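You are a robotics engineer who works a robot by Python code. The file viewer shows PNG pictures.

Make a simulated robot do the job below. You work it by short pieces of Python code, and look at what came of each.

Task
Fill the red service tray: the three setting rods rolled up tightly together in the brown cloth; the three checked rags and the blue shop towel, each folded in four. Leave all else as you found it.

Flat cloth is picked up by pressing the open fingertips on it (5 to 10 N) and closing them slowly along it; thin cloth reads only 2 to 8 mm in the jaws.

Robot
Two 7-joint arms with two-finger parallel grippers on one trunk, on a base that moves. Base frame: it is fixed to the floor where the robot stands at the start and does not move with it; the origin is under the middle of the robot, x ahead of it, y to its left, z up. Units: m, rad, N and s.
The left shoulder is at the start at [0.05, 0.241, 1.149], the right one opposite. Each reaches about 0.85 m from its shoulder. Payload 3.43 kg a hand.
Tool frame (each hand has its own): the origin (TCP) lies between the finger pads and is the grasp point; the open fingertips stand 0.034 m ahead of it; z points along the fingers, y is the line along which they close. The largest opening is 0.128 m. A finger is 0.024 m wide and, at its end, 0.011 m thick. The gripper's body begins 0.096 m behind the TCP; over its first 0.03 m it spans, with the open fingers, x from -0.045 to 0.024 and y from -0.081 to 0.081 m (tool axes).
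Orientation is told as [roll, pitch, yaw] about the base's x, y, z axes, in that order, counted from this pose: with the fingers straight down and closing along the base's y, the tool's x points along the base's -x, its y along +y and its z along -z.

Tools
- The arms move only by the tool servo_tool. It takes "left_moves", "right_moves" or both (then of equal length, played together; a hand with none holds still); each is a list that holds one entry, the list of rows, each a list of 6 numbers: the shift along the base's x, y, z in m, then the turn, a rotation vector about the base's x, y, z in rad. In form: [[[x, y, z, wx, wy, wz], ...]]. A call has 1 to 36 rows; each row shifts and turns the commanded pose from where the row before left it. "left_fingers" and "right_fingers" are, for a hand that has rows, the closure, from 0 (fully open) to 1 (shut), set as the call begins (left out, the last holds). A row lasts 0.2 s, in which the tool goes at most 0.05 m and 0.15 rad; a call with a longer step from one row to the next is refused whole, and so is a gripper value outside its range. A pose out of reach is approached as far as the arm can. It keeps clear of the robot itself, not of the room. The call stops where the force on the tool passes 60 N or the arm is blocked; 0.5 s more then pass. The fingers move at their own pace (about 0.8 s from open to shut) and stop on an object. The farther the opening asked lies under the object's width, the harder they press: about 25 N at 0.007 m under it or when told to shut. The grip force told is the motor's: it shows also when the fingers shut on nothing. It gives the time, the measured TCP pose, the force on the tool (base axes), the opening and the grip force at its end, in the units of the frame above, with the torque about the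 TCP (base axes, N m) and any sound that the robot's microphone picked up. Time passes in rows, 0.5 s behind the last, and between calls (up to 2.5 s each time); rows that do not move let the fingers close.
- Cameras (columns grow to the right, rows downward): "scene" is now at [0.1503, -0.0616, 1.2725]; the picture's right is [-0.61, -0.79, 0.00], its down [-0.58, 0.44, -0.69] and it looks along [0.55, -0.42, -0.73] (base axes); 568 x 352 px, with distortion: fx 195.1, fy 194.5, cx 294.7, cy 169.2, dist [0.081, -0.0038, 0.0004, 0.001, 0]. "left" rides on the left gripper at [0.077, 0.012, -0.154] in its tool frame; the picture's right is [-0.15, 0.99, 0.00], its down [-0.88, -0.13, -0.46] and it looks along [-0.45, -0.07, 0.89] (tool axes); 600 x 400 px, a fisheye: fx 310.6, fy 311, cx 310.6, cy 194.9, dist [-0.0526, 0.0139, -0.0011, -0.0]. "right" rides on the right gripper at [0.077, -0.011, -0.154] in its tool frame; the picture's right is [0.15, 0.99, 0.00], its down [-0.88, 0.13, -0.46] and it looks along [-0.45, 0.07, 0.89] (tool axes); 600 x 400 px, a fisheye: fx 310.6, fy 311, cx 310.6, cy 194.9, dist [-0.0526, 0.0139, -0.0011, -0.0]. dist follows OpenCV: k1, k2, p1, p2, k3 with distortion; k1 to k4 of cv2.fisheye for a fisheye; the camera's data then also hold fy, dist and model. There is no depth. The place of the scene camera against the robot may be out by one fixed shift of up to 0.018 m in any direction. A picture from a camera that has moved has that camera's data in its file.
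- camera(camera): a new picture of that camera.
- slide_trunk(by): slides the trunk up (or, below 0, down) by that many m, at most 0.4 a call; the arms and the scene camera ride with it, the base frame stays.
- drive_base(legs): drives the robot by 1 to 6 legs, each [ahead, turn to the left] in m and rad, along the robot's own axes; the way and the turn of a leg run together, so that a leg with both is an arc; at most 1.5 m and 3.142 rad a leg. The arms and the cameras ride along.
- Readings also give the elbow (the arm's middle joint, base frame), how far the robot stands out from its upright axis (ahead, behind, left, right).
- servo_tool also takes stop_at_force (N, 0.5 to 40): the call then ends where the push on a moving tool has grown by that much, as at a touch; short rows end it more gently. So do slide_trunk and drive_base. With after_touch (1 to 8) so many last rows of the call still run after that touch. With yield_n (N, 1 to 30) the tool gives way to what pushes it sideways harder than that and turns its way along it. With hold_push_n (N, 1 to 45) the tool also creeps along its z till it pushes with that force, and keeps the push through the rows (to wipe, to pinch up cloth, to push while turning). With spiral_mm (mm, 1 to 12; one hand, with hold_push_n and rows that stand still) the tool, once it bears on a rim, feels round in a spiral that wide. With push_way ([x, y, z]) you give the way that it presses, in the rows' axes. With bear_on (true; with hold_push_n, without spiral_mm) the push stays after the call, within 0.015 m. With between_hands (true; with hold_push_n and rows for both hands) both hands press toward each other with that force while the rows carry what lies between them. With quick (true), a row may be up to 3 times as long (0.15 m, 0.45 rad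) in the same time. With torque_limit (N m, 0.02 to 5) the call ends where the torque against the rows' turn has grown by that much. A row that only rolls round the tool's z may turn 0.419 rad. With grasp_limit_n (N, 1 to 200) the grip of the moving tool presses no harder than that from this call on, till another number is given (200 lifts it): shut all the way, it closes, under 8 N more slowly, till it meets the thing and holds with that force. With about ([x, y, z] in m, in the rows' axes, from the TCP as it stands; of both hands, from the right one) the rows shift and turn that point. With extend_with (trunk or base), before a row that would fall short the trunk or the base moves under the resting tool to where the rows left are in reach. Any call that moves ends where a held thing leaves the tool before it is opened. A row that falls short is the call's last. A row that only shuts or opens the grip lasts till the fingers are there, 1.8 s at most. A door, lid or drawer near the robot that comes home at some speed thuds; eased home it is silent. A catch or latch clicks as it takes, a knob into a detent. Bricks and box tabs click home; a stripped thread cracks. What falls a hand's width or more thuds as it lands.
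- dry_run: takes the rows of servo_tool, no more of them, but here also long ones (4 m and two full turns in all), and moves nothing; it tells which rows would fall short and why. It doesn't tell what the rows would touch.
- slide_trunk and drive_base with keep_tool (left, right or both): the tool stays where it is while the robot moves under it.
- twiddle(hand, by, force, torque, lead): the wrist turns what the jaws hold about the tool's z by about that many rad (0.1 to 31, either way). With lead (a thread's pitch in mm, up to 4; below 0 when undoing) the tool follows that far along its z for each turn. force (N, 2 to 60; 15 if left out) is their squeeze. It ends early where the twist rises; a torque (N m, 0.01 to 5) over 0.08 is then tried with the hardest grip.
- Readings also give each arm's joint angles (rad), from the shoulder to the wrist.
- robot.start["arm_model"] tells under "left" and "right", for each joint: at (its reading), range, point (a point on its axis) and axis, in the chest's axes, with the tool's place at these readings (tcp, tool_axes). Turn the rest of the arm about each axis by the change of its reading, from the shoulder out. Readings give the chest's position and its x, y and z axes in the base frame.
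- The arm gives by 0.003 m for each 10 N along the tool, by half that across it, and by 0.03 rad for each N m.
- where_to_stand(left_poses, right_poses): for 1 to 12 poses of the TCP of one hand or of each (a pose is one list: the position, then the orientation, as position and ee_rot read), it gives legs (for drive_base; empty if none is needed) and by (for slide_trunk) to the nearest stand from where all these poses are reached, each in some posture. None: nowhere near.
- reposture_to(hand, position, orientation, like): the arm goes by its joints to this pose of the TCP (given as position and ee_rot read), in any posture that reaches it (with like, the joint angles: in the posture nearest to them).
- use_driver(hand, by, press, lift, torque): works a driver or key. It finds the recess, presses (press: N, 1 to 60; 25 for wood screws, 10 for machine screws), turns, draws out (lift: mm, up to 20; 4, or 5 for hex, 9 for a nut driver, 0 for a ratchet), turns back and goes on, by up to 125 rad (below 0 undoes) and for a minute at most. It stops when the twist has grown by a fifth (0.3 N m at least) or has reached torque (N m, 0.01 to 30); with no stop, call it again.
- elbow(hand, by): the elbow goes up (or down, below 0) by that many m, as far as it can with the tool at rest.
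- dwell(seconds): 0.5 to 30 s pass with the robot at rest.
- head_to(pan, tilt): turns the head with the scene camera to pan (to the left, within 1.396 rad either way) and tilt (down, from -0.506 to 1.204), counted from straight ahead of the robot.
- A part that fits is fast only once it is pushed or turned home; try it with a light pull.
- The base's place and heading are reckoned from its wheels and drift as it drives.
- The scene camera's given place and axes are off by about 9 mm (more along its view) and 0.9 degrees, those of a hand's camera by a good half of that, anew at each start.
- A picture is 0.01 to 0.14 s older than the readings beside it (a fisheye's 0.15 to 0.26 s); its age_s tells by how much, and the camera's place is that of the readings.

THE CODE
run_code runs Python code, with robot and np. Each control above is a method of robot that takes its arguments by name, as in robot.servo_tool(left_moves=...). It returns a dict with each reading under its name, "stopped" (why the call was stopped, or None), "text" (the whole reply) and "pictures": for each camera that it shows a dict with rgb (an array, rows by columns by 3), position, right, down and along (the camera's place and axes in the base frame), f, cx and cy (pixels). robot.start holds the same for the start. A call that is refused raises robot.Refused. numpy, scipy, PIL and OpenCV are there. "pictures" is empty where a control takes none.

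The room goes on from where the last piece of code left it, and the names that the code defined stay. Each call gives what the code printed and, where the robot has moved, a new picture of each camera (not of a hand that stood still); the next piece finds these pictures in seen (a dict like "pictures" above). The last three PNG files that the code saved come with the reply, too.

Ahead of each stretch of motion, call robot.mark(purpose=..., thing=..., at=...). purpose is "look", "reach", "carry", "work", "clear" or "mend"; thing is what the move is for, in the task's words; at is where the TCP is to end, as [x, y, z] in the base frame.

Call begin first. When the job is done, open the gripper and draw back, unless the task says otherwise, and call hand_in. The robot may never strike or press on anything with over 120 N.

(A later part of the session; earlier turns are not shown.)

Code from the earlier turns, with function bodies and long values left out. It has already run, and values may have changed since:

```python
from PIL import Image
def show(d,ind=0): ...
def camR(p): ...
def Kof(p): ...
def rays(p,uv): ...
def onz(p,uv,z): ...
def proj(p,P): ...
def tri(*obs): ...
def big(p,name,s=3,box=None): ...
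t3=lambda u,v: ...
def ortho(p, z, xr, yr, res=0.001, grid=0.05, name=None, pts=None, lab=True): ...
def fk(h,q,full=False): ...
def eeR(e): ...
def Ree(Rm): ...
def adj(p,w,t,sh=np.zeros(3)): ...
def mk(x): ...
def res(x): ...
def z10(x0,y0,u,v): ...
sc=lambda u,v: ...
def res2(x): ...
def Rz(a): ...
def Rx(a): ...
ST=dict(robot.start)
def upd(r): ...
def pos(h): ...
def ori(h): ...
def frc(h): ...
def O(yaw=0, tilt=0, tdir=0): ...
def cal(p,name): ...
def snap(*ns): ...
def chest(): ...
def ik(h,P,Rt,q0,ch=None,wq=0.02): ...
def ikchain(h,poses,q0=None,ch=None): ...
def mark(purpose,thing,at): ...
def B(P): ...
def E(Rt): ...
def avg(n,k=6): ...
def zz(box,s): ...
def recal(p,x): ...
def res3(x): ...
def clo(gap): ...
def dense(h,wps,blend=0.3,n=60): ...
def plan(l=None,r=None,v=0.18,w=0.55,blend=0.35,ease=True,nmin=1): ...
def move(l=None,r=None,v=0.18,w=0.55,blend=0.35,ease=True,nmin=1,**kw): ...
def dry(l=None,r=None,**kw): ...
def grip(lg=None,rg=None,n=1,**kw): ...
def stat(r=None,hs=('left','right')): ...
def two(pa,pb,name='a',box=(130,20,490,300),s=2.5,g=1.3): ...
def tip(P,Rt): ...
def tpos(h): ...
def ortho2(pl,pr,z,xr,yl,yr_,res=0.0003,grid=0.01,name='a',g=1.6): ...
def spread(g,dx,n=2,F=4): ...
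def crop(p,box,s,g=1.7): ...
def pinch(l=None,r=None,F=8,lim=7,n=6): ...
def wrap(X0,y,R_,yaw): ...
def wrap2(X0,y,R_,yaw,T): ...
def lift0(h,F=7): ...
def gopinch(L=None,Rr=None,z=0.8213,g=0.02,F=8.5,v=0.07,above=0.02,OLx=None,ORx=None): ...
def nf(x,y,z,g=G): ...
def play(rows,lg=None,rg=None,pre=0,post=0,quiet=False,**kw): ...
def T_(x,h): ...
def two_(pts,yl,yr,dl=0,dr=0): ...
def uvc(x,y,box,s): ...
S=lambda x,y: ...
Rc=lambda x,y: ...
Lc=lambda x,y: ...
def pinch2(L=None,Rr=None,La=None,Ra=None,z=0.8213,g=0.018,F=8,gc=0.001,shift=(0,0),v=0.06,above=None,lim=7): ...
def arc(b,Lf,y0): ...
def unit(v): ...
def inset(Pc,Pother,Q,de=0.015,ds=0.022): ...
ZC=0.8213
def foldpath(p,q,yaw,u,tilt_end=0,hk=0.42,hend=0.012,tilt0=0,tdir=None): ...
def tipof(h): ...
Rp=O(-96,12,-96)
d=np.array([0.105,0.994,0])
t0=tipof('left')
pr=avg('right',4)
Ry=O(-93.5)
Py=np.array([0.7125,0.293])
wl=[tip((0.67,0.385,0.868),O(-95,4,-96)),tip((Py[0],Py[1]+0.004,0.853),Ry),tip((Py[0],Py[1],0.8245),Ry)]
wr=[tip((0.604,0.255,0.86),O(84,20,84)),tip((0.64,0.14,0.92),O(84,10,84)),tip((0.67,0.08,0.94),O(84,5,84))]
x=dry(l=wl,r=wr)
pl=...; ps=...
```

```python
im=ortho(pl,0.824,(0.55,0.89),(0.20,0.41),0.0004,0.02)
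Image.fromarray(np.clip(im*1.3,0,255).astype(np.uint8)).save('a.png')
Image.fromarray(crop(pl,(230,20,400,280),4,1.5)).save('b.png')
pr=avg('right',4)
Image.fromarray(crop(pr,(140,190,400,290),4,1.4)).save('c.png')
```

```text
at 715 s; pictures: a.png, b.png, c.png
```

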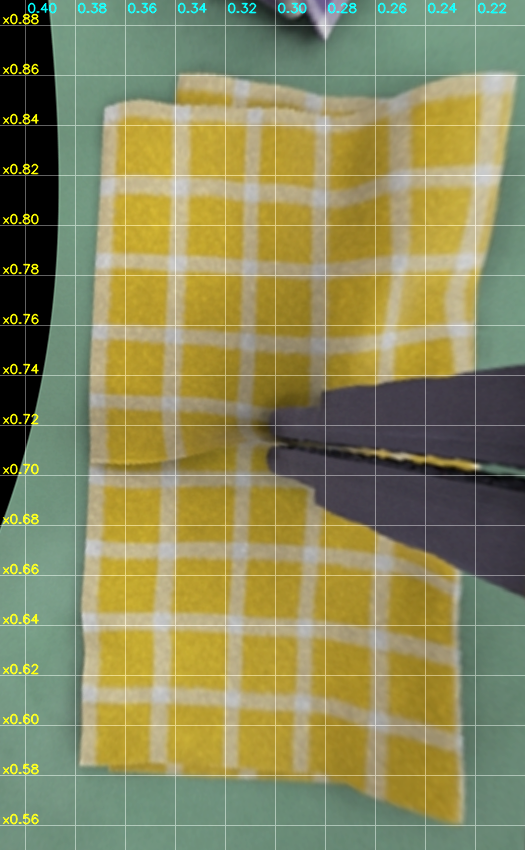

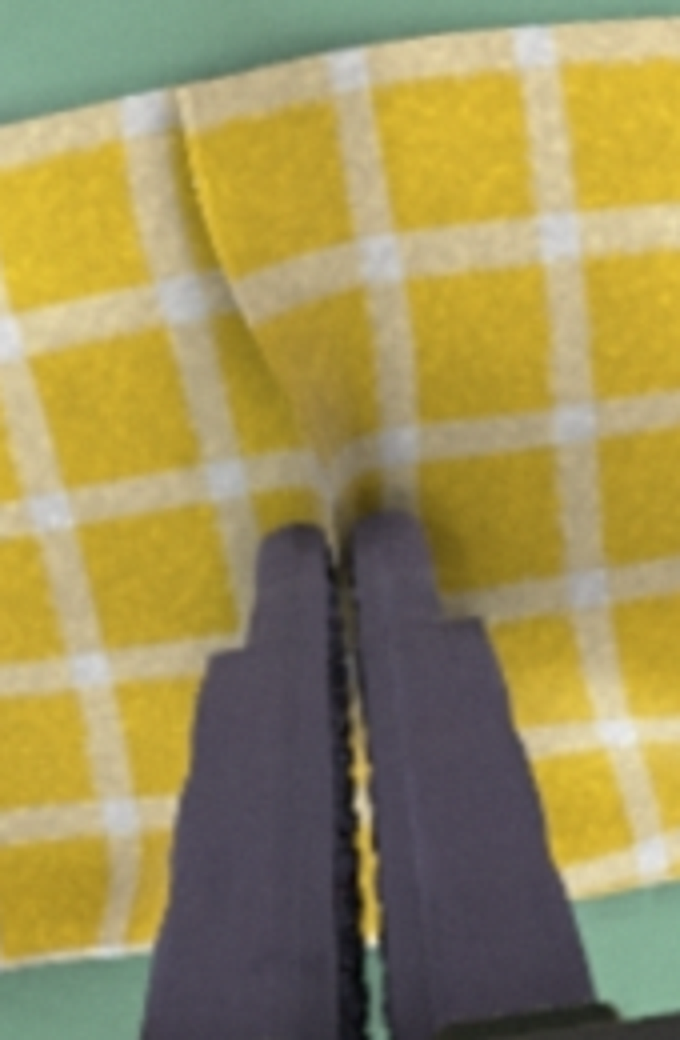

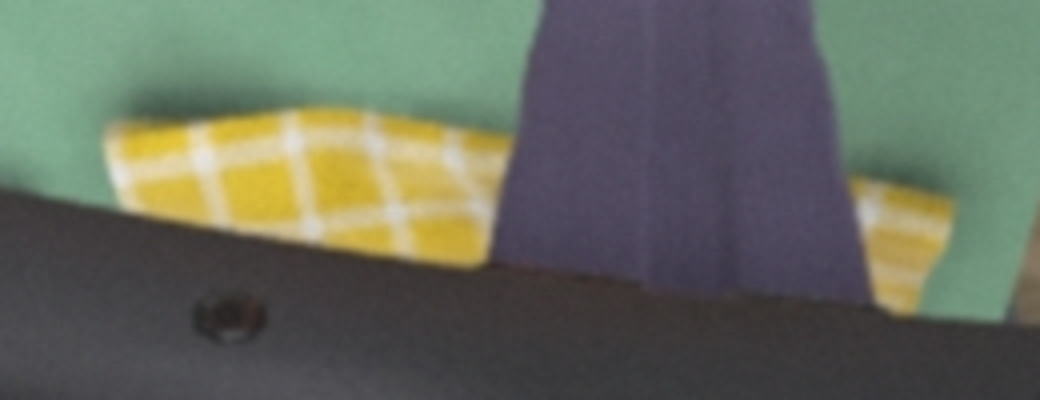

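```python
Py=np.array([0.714,0.289])
mark('mend','yellow rag (pinch both layers)',(Py[0],Py[1],0.857))
move(l=[tip((Py[0],Py[1],0.8290),Ry)],v=0.05,ease=False,lg=0.072,grasp_limit_n=14,post=2,quiet=True)
move(l=[tip((Py[0],Py[1],0.8240),Ry)],v=0.03,ease=False,quiet=True)
print(ST['left_finger_gap'])
play({'left':np.zeros((3,6))},hold_push_n=9,quiet=True)
play({'left':np.zeros((9,6))},lg=0.001,grasp_limit_n=7,hold_push_n=9)
pl=avg('left',4); ps=avg('scene',4)
big(pl,'a',1.8); 
im=ortho(pl,0.824,(0.55,0.89),(0.20,0.41),0.0004,0.02)
Image.fromarray(np.clip(im*1.3,0,255).astype(np.uint8)).save('b.png')
```

```text
0.0715
  | stops so far: 1, the hardest at 77 N
  l [0.7145 0.2889 0.8561] z [ 0. -0. -1.] F [ 1.8 -2.4  9.3] gap 0.0044 7.8 q [ 1.22  0.58 -1.47  1.69  1.26 -1.5  -0.52]
at 724 s; pictures: scene, left, a.png, b.png
```

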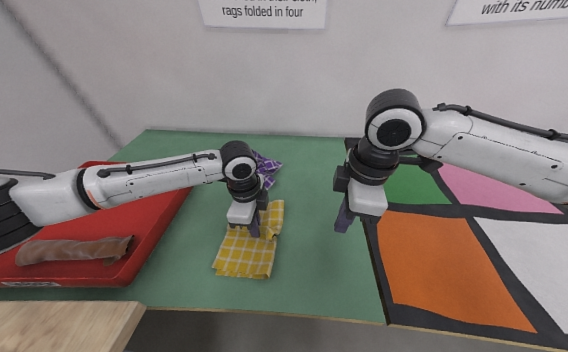

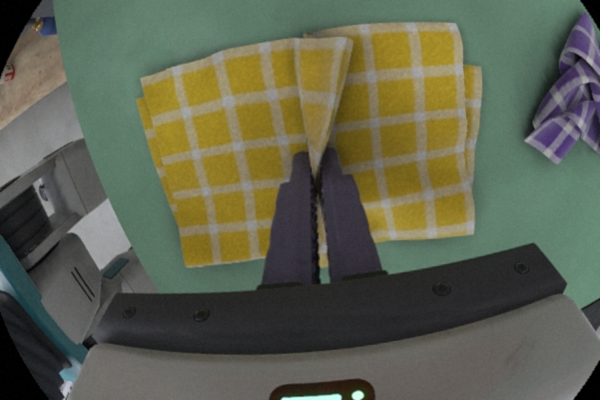

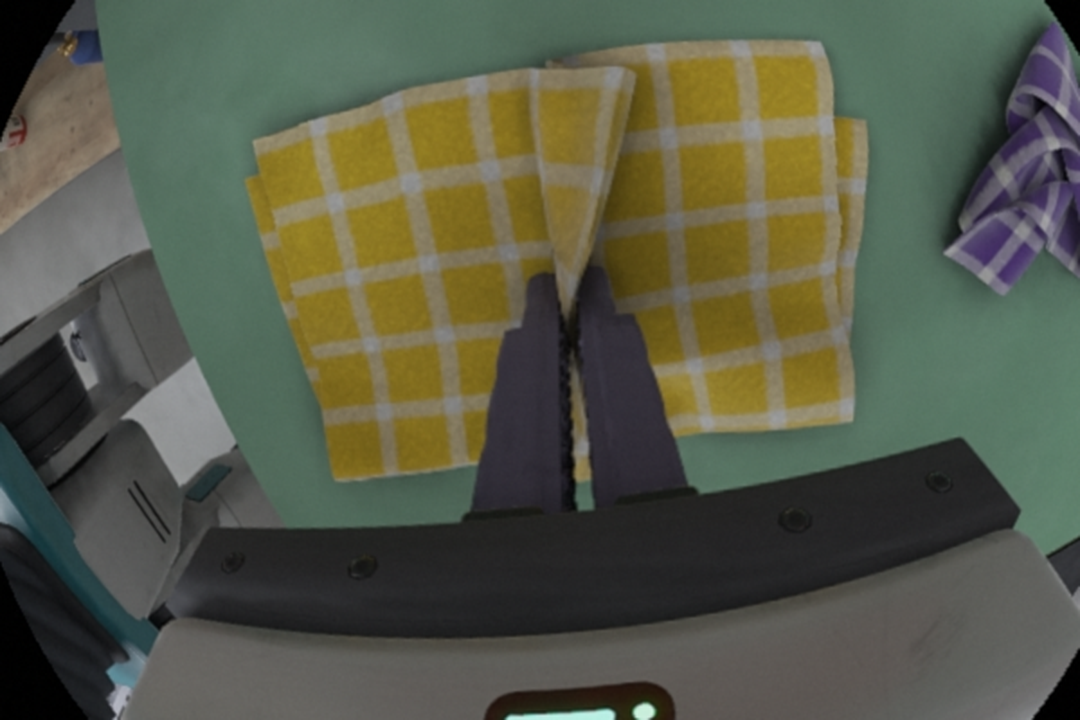

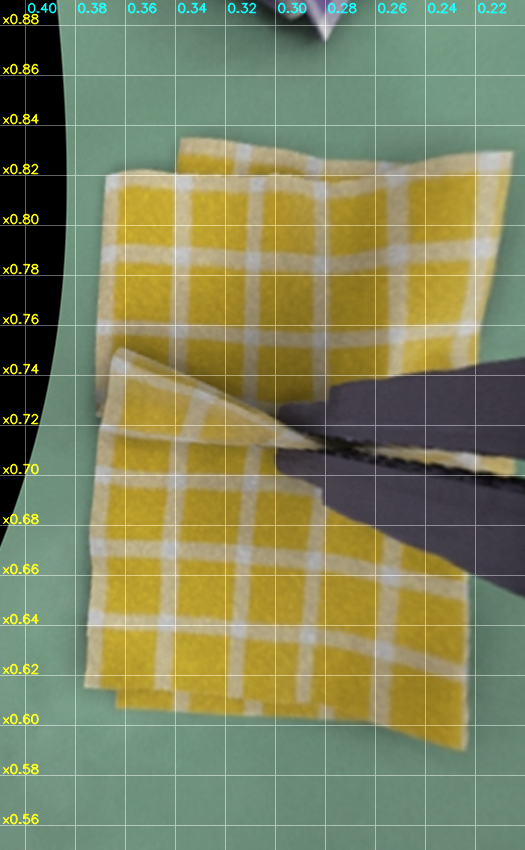

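```python
wl=[tip((0.714,0.290,0.93),Ry),tip((0.725,0.32,1.00),Ry),tip((0.77,0.44,1.02),O(-92,6,0))]
x=dry(l=wl)
if 'every row' in x['text']:
    mark('carry','yellow rag, folded in four, to the red tray',wl[-1][0])
    move(l=wl,v=0.12,lg=0.001,grasp_limit_n=12,post=1)
    r=upd(robot.head_to(pan=0.62,tilt=0.78))
    ps=avg('scene',6); pl=avg('left',4)
    big(ps,'a',2.4); big(pl,'b',1.8)
```

```text
DRY every row is in reach
  | stops so far: 1, the hardest at 77 N
  l [0.7657 0.4408 1.0528] z [ 0.1 -0.  -1. ] F [ 0.8 -1.8  0.6] gap 0.0041 12.0 q [ 1.5   0.89 -1.22  1.66  1.48 -1.79 -0.87]
at 729 s; pictures: scene, left, a.png, b.png
```

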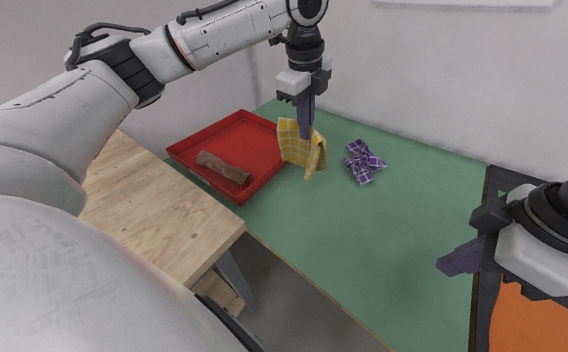

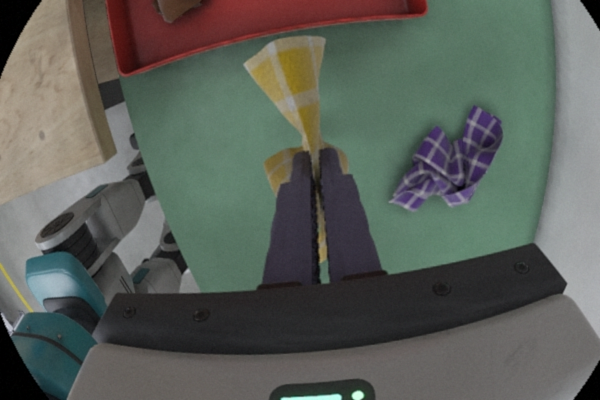

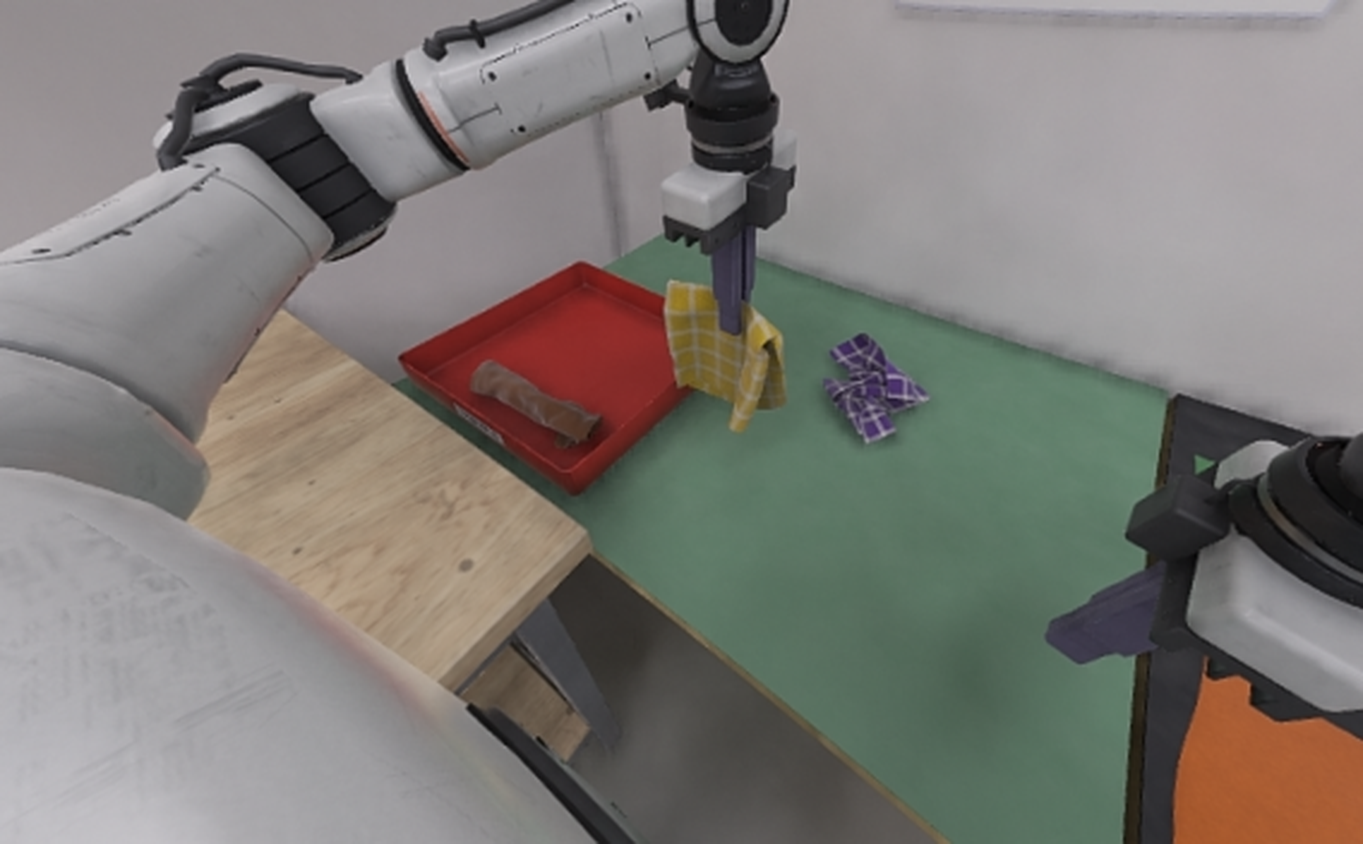

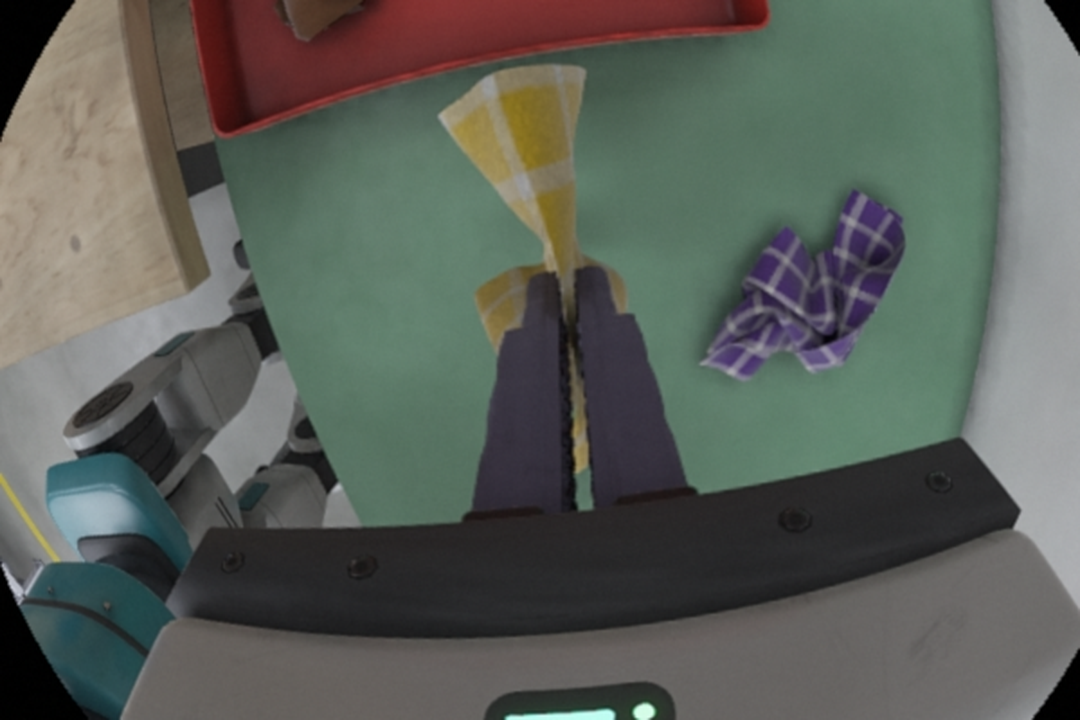

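```python
ortho(ps,0.824,(0.55,1.02),(0.5,1.0),0.0006,0.05,'a')
Yt=0.785
def laypath(Yt,X0=0.90,X1=0.778,z0=0.824,Lh=0.105,t0=30,t1=28,yaw=-90):
    return [tip((X0,Yt,z0+Lh+0.035),O(yaw,t0,0)),tip((X0-0.012,Yt,z0+Lh+0.003),O(yaw,t0,0)),tip((X0-0.055,Yt,z0+Lh*0.74),O(yaw,t0,0)),tip((X0-0.098,Yt,z0+Lh*0.38),O(yaw,t1,0)),tip((X1,Yt,z0+0.018),O(yaw,t1,0))]
wl=[tip((0.84,0.66,1.02),O(-90,20,0)),tip((0.885,Yt-0.01,1.005),O(-90,29,0))]+laypath(Yt)
x=dry(l=wl)
```

```text
DRY every row is in reach
at 729 s; pictures: scene, a.png
```

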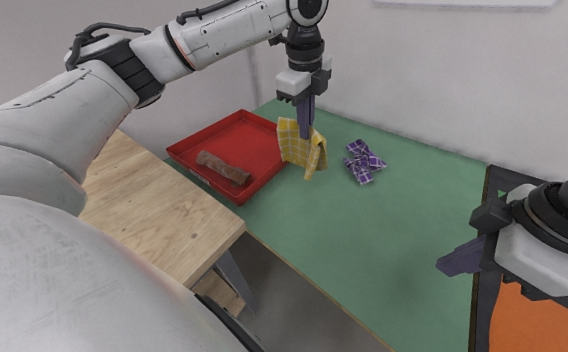

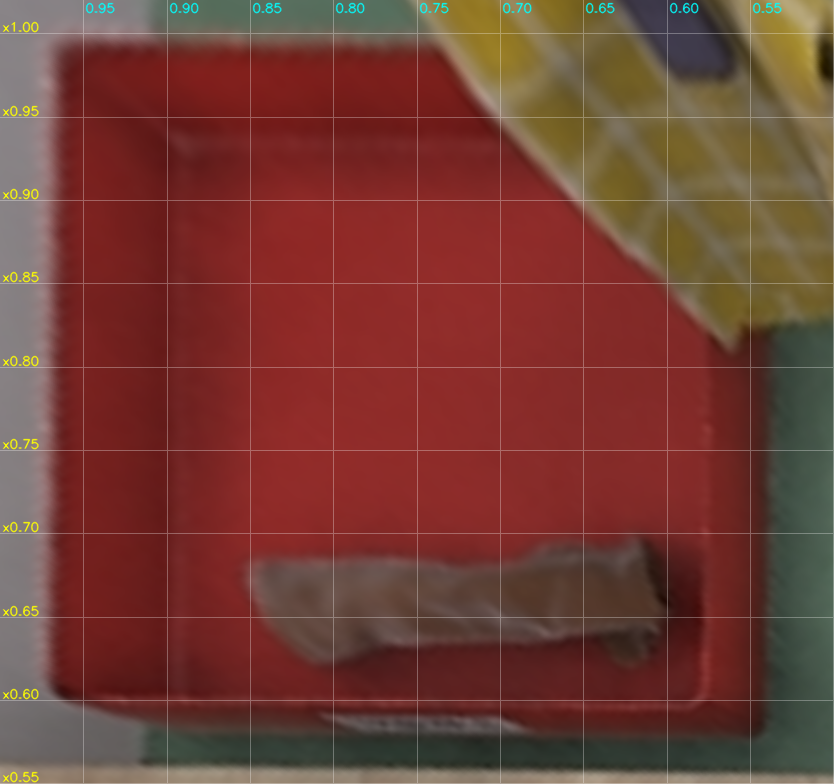

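```python
Yt=0.79
w1=[tip((0.84,0.66,1.02),O(-90,20,0)),tip((0.885,Yt-0.01,1.005),O(-90,29,0))]+laypath(Yt)[:1]
w2=laypath(Yt)[1:]
x=dry(l=w1+w2)
if 'every row' in x['text']:
    mark('carry','yellow rag, folded in four, into the red tray',w2[-1][0])
    move(l=w1,v=0.16,blend=0.4,quiet=True)
    move(l=w2,v=0.07,blend=0.3,post=1)
    ps=avg('scene',6); pl=avg('left',4)
    big(ps,'a',5,(150,80,330,220)); big(pl,'b',1.8)
```

```text
DRY every row is in reach
  | stops so far: 1, the hardest at 77 N
  l [0.7628 0.79   0.8725] z [ 0.47 -0.   -0.88] F [2.9 0.4 0.7] gap 0.0041 12.5 q [ 0.85  1.36 -1.1   1.12  1.72 -0.83 -1.92]
at 736 s; pictures: scene, left, a.png, b.png
```

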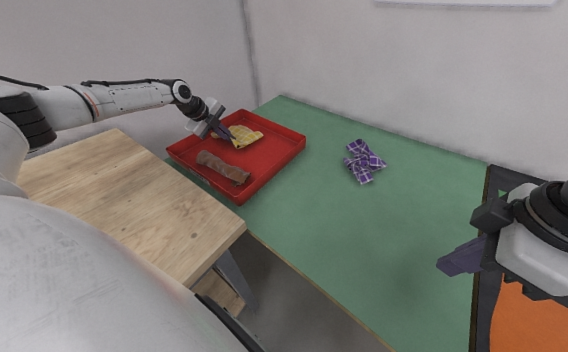

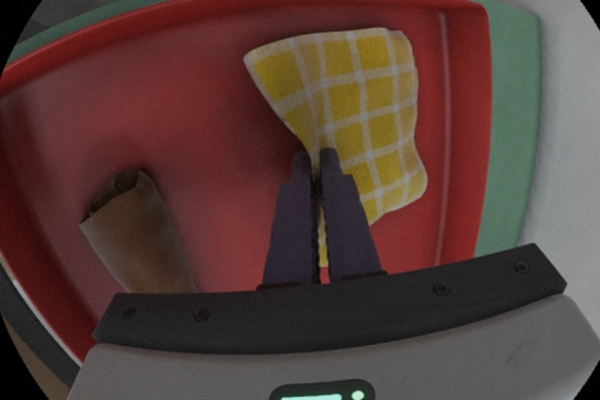

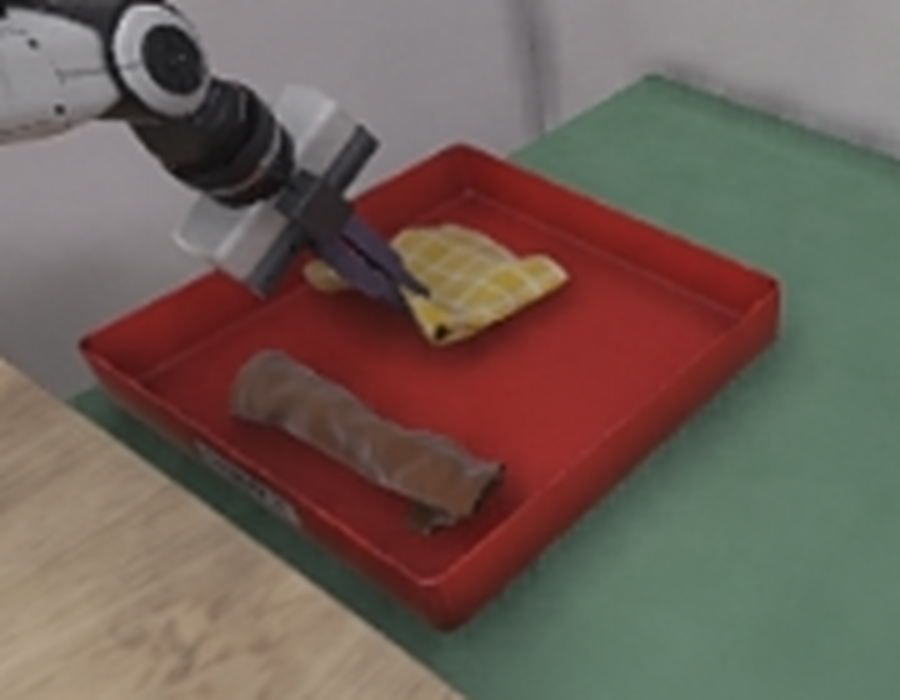

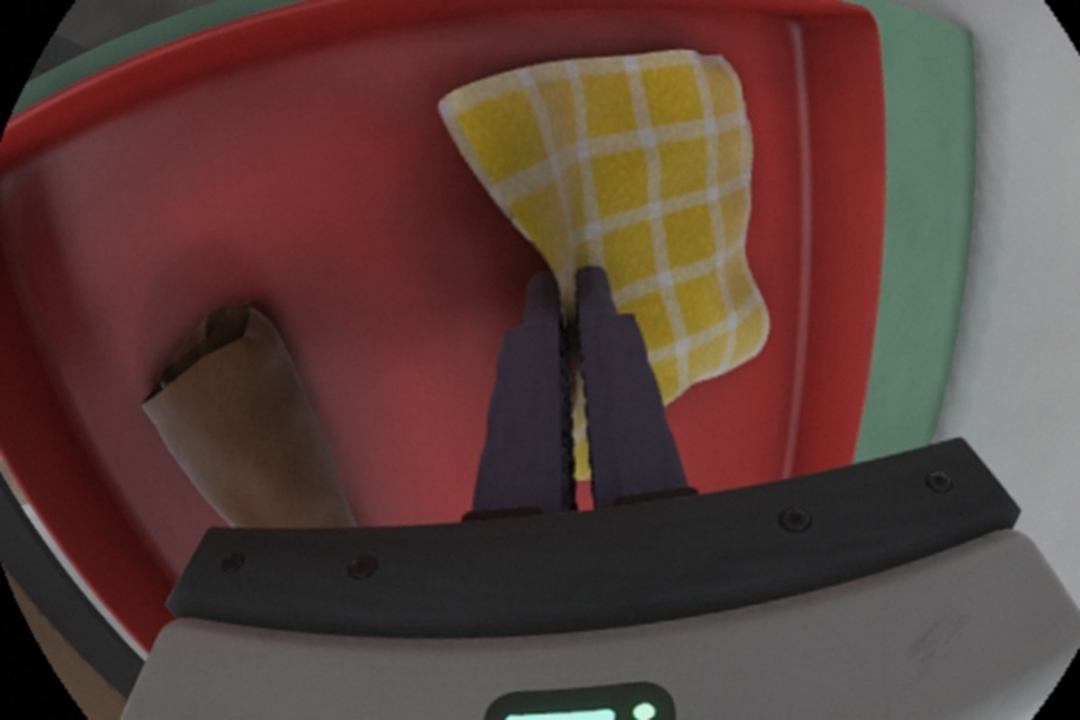

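```python
im=ortho(pl,0.832,(0.70,0.94),(0.68,0.91),0.0003,0.02)
Image.fromarray(np.clip(im*1.4,0,255).astype(np.uint8)).save('a.png')
ps=avg('scene',12)
Image.fromarray(crop(ps,(200,110,280,160),12,1.3)).save('b.png')
```

```text
at 736 s; pictures: a.png, b.png
```

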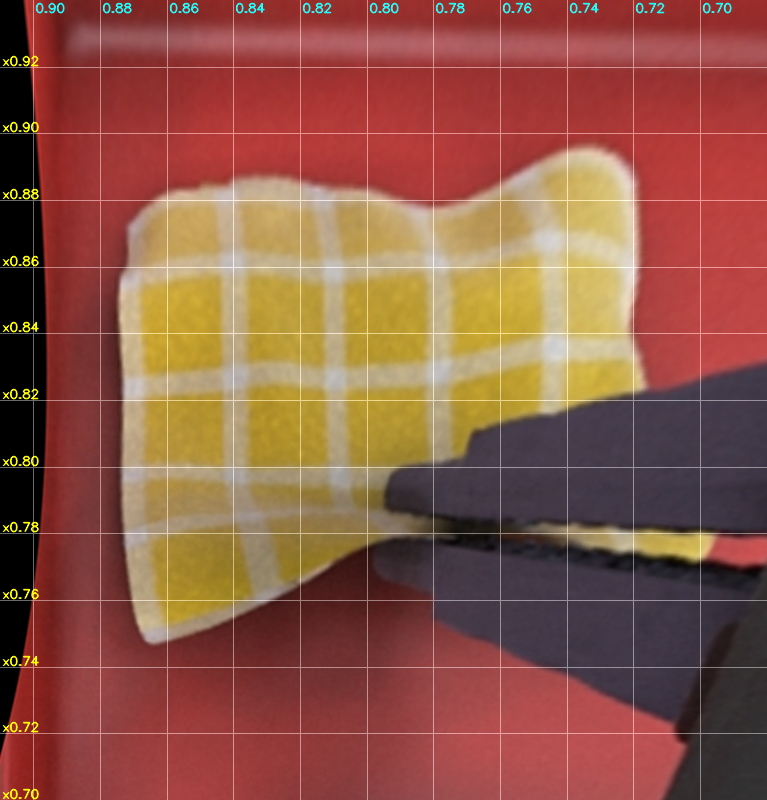

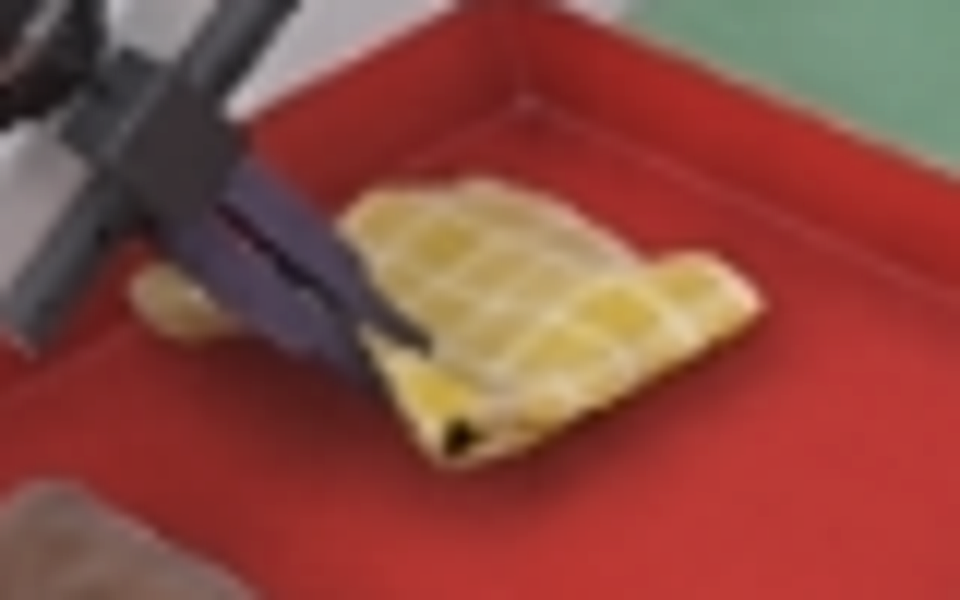

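```python
def T_(X,Y,h,t,td=0,yaw=-90): return tip((X,Y,0.824+h),O(yaw,t,td))
for X0,t0 in ((0.92,36),(0.935,42),(0.95,48),(0.96,55)):
    wl=[T_(0.83,Yt,0.12,30),T_(X0-0.02,Yt,0.165,t0),T_(X0,Yt,0.15,t0),T_(X0,Yt,0.12,t0),T_(0.885,Yt,0.10,t0-4),T_(0.83,Yt,0.072,32),T_(0.79,Yt,0.045,28),T_(0.772,Yt,0.018,28)]
    print(X0,t0); dry(l=wl)
```

```text
0.92 36
DRY every row is in reach
0.935 42
DRY every row is in reach
0.95 48
DRY every row is in reach
0.96 55
DRY every row is in reach
at 736 s; pictures: scene
```

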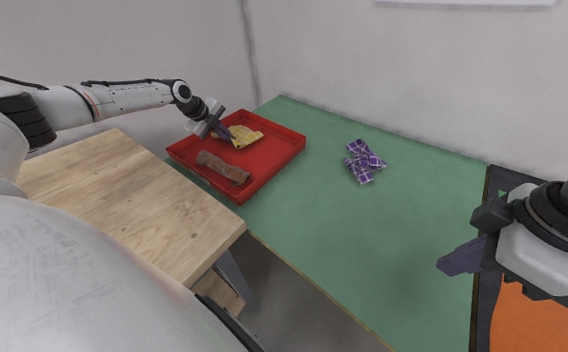

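```python
w1=[T_(0.80,Yt,0.09,30),T_(0.85,Yt,0.175,38),T_(0.95,Yt,0.185,52),T_(0.96,Yt,0.15,53)]
w2=[T_(0.95,Yt,0.13,51),T_(0.91,Yt,0.107,45),T_(0.87,Yt,0.087,39),T_(0.83,Yt,0.066,33),T_(0.795,Yt,0.042,29),T_(0.772,Yt,0.016,28)]
x=dry(l=w1+w2)
if 'every row' in x['text']:
    mark('mend','yellow rag (lay it again, ends trailing)',w2[-1][0])
    move(l=w1,v=0.14,blend=0.4,quiet=True)
    p1=snap('scene')
    move(l=w2,v=0.09,blend=0.3,post=1)
    ps=avg('scene',10); pl=avg('left',4)
    Image.fromarray(np.hstack([crop(p1,(200,60,320,160),5,1.3),crop(ps,(190,85,310,185),5,1.3)])).save('a.png')
    im=ortho(pl,0.832,(0.70,0.94),(0.68,0.91),0.0003,0.02)
    Image.fromarray(np.clip(im*1.4,0,255).astype(np.uint8)).save('b.png')
```

```text
DRY every row is in reach
  | stops so far: 1, the hardest at 77 N
  l [0.7557 0.7899 0.8705] z [ 0.47 -0.   -0.88] F [ 1.7 -0.2  1.7] gap 0.0041 11.7 q [ 0.8   1.38 -1.06  1.15  1.72 -0.82 -1.92]
at 743 s; pictures: scene, left, a.png, b.png
```

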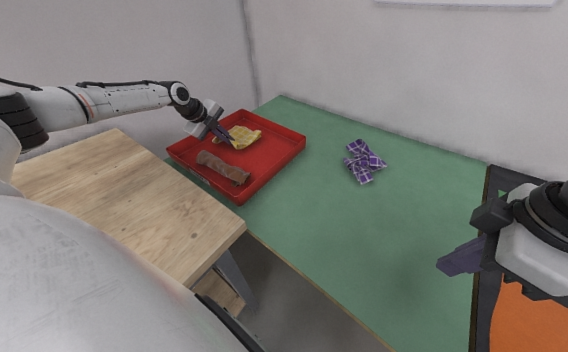

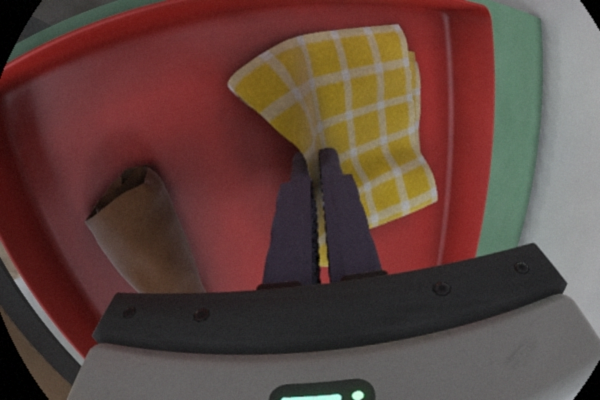

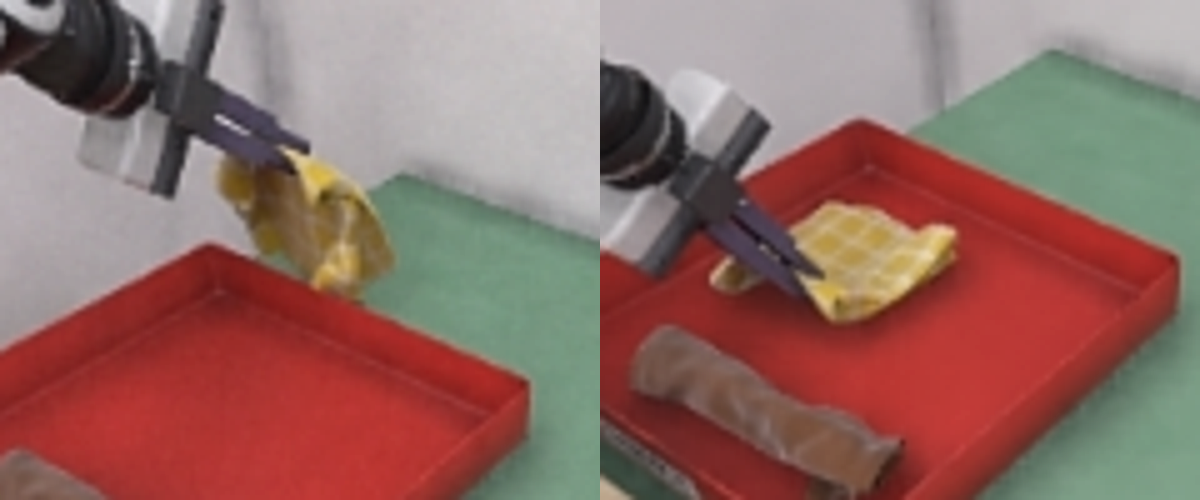

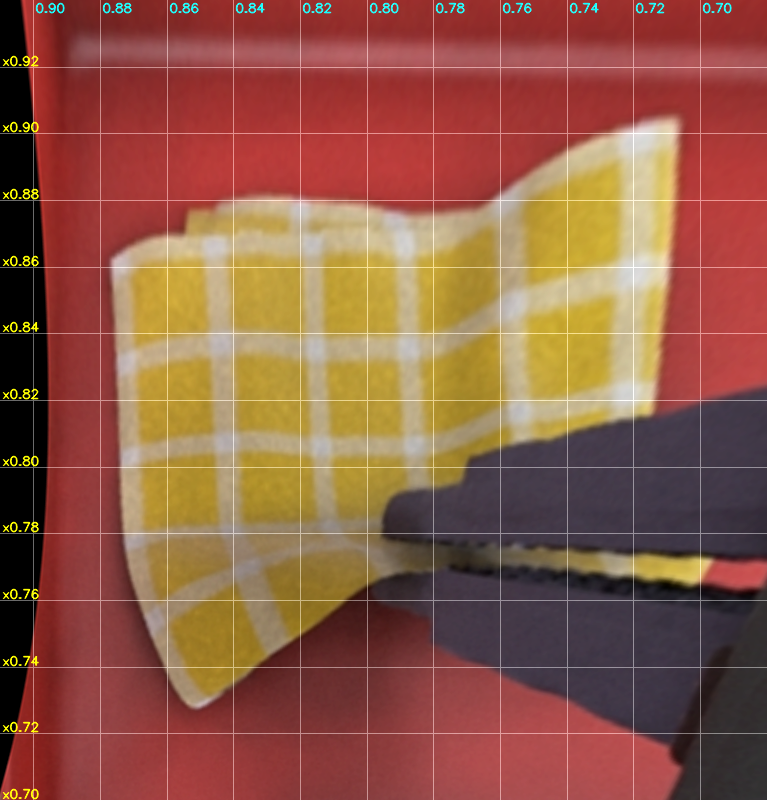

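```python
wl=[T_(0.762,Yt,0.022,28),T_(0.738,Yt,0.040,28),T_(0.722,Yt,0.075,24),T_(0.75,Yt-0.04,0.14,10)]
x=dry(l=wl)
if 'every row' in x['text']:
    mark('clear','yellow rag in the tray',wl[-1][0])
    move(l=wl,v=0.09,blend=0.35,lg=0.026,grasp_limit_n=200,pre=2,post=1)
    ps=avg('scene',10); pl=avg('left',4)
    Image.fromarray(crop(ps,(190,85,310,185),8,1.3)).save('a.png')
    im=ortho(pl,0.832,(0.60,0.94),(0.66,0.91),0.0004,0.02)
    Image.fromarray(np.clip(im*1.4,0,255).astype(np.uint8)).save('b.png')
```

```text
DRY every row is in reach
  | stops so far: 1, the hardest at 77 N
  l [0.7435 0.7505 0.9973] z [ 0.18 -0.   -0.98] F [ 1.5 -0.5  1.1] gap 0.0262 0.1 q [ 1.2   1.28 -0.97  1.18  1.41 -1.58 -1.71]
at 746 s; pictures: scene, left, a.png, b.png
```

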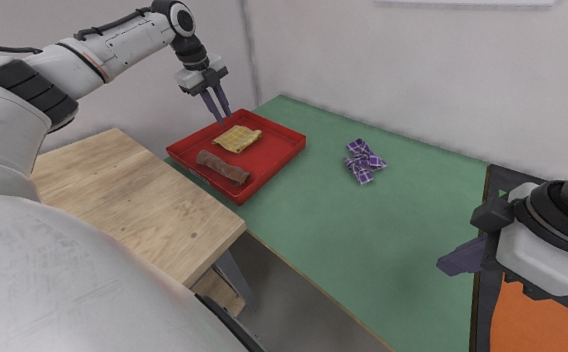

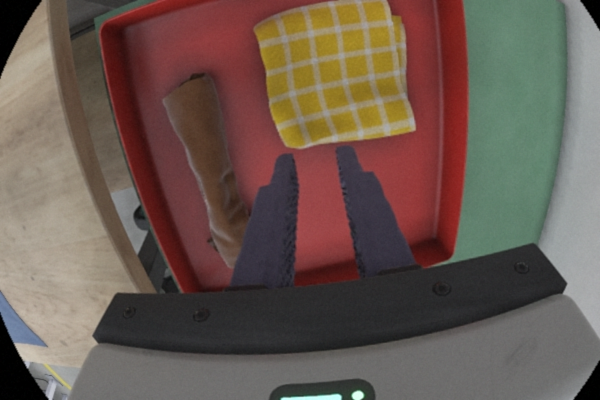

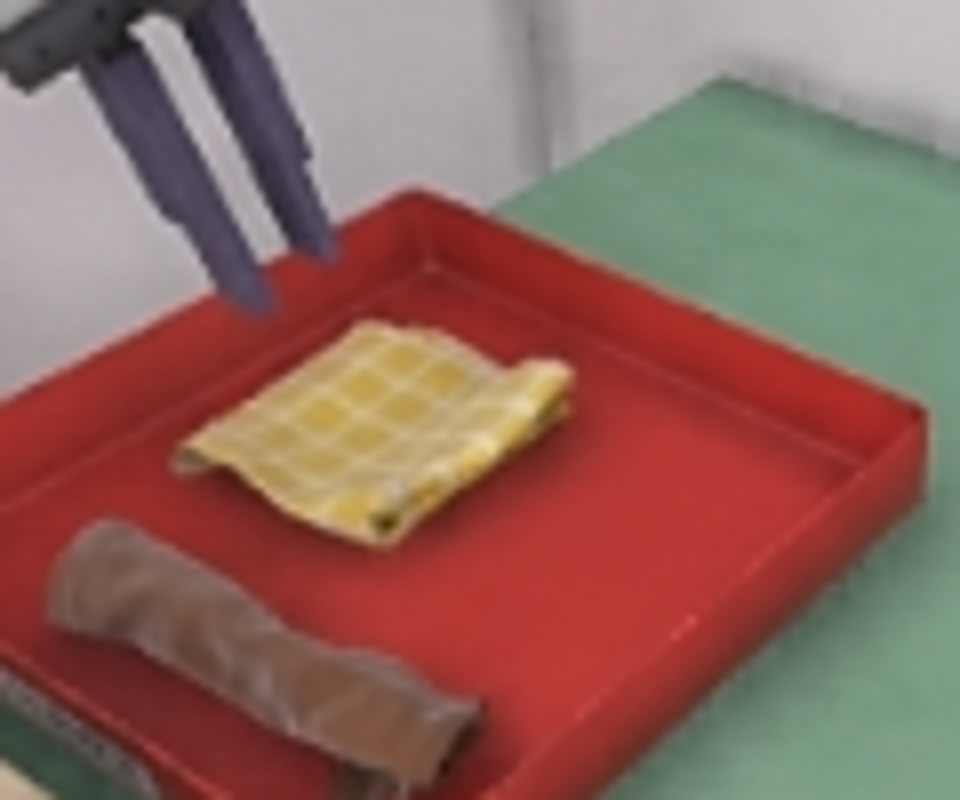

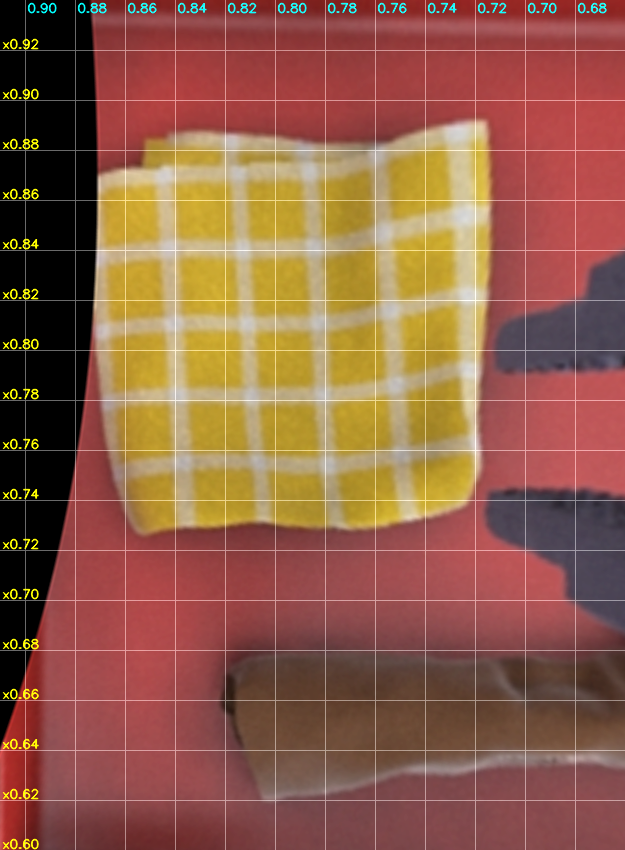

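```python
wl=[tip((0.80,0.56,0.975),O(-90,10,0)),tip((0.87,0.37,0.95),O(-90,14,0))]
x=dry(l=wl)
if 'every row' in x['text']:
    mark('reach','purple checked rag',wl[-1][0])
    move(l=wl,v=0.2,lg=0.0,post=0)
    r=upd(robot.head_to(pan=0.05,tilt=0.72))
    ps=avg('scene',10); pl=avg('left',6)
    a=ortho(pl,0.83,(0.84,1.14),(0.20,0.45),0.0004,0.02); b=ortho(ps,0.83,(0.84,1.14),(0.20,0.45),0.0004,0.02)
    Image.fromarray(np.clip(np.hstack([a,b])*1.5,0,255).astype(np.uint8)).save('a.png')
    Image.fromarray(crop(pl,(320,80,540,280),4.5,1.6)).save('b.png')
```

```text
DRY every row is in reach
  | stops so far: 1, the hardest at 77 N
  l [0.8619 0.3702 0.9828] z [ 0.24  0.   -0.97] F [0.3 1.3 1.1] gap 0.0 18.3 q [ 1.28  0.57 -1.09  1.37  1.1  -1.64 -0.89]
at 751 s; pictures: scene, left, a.png, b.png
```

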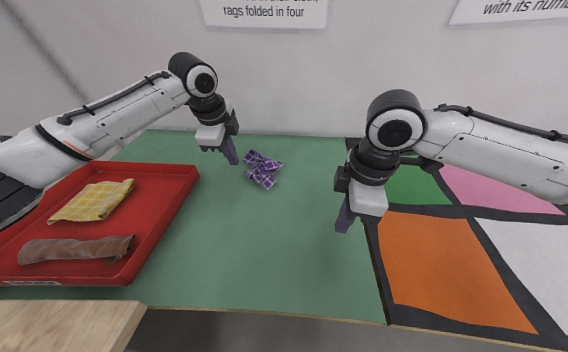

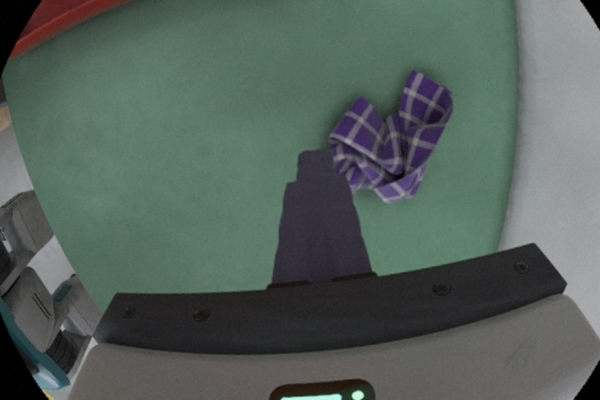

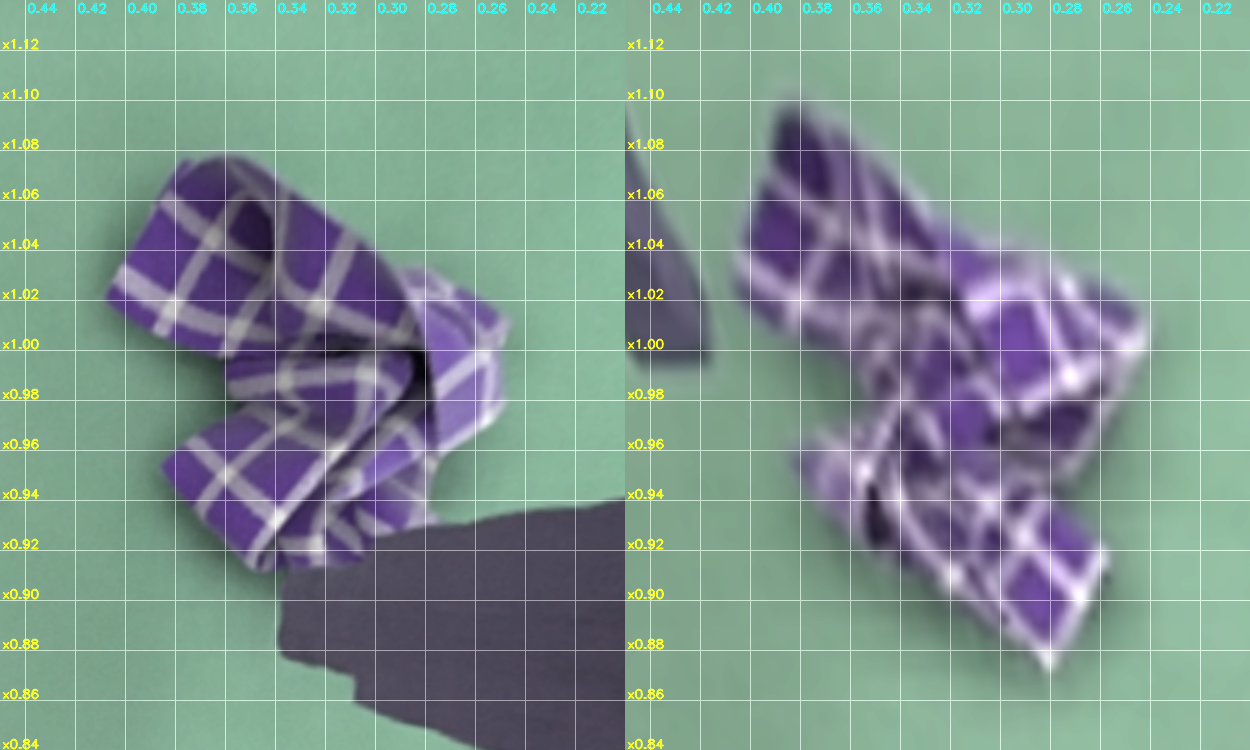

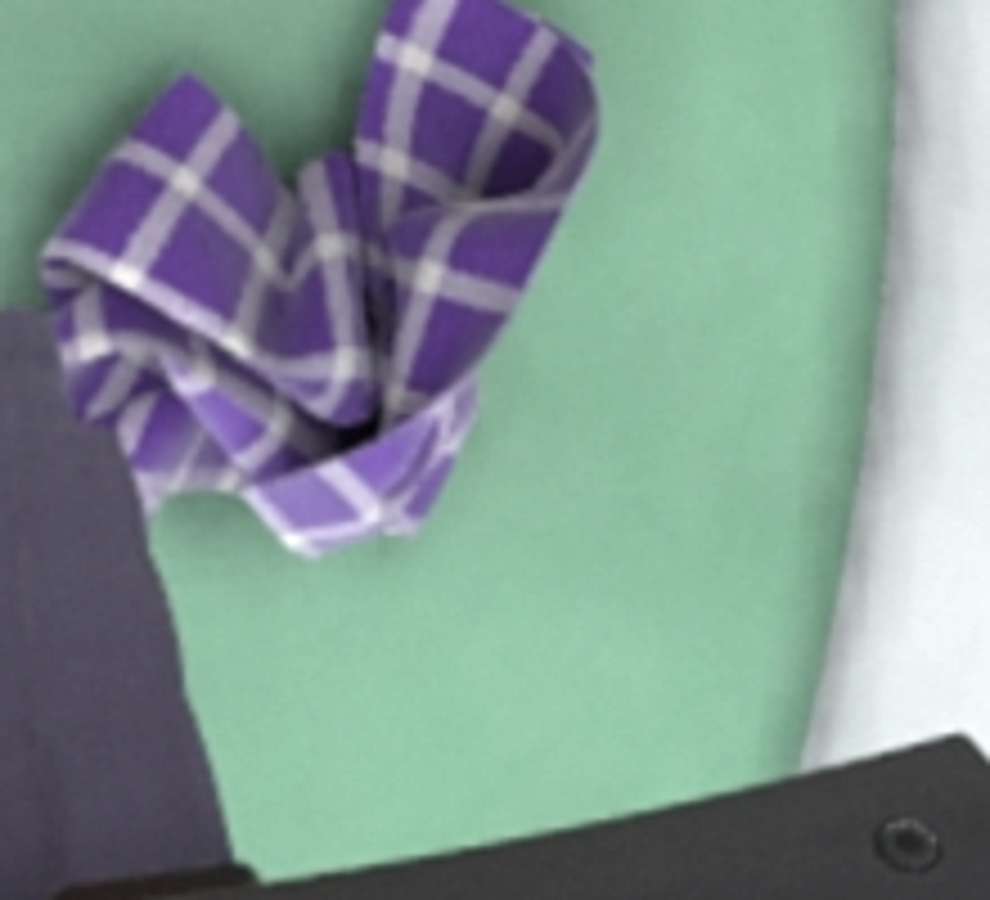

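```python
def lowoff(R_,a=0.012,b=0.011): return a*abs(R_[2,0])+b*abs(R_[2,1])
def edge(X,Y,R_,z=ZC,dz=0.0):
    # tip pose such that the lowest part of the closed fingertips is at (X,Y,z+dz)
    f=R_[:,2]; hz=np.hypot(f[0],f[1]); u=f[:2]/hz if hz>1e-6 else np.zeros(2)
    k=min(1,hz/0.15)*0.010*np.sqrt(1-hz*hz)
    return tip((X+k*u[0],Y+k*u[1],z+dz+lowoff(R_)),R_)
for t in (30,34,38):
    Ra=O(33,t,33)
    wr=[tip((0.80,0.20,0.93),O(55,22,40)),edge(0.897,0.284,Ra,dz=0.05),edge(0.897,0.284,Ra,dz=0.002)]
    wl=[tip((0.82,0.41,0.96),O(-90,14,-30)),tip((0.77,0.42,0.96),O(-90,18,-70)),tip((0.75,0.42,0.96),O(-90,22,-85))]
    x=dry(l=wl,r=wr)
    if 'every row' in x['text']: print(t); break
dry(r=wr+[edge(0.75,0.17,O(50,20,35)),edge(0.60,0.055,O(67,3,40))])
```

```text
DRY every row is in reach
30
DRY every row is in reach
at 751 s; pictures: scene
```

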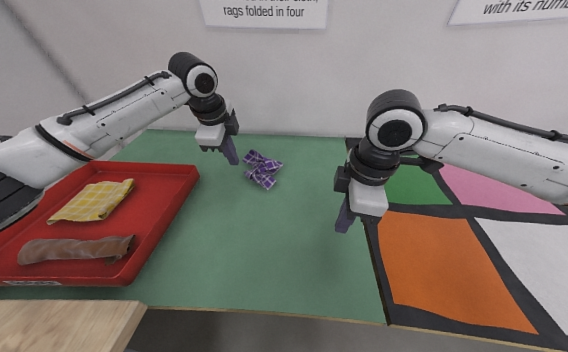

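```python
Ra=O(33,30,33)
wr=[tip((0.80,0.20,0.93),O(55,22,40)),edge(0.894,0.284,Ra,dz=0.045),edge(0.894,0.284,Ra,dz=0.002)]
mark('reach','purple checked rag (corner)',wr[-1][0])
move(l=wl,r=wr,v=0.15,blend=0.3,quiet=True)
try:
    play({'right':np.zeros((3,6))},hold_push_n=6,push_way=[0,0,-1])
except Exception as e: print(e)
ps=avg('scene',6); pr=avg('right',4); pl=avg('left',4)
big(pr,'a',1.8); big(pl,'b',1.8)
```

```text
| stops so far: 1, the hardest at 77 N
  r [0.8877 0.2793 0.8575] z [ 0.42  0.27 -0.86] F [-1.6 -0.6  6.9] gap 0.0 19.4 q [ 1.16 -0.22 -1.28  0.69  0.85 -0.99  0.35]
at 755 s; pictures: scene, right, left, a.png, b.png
```

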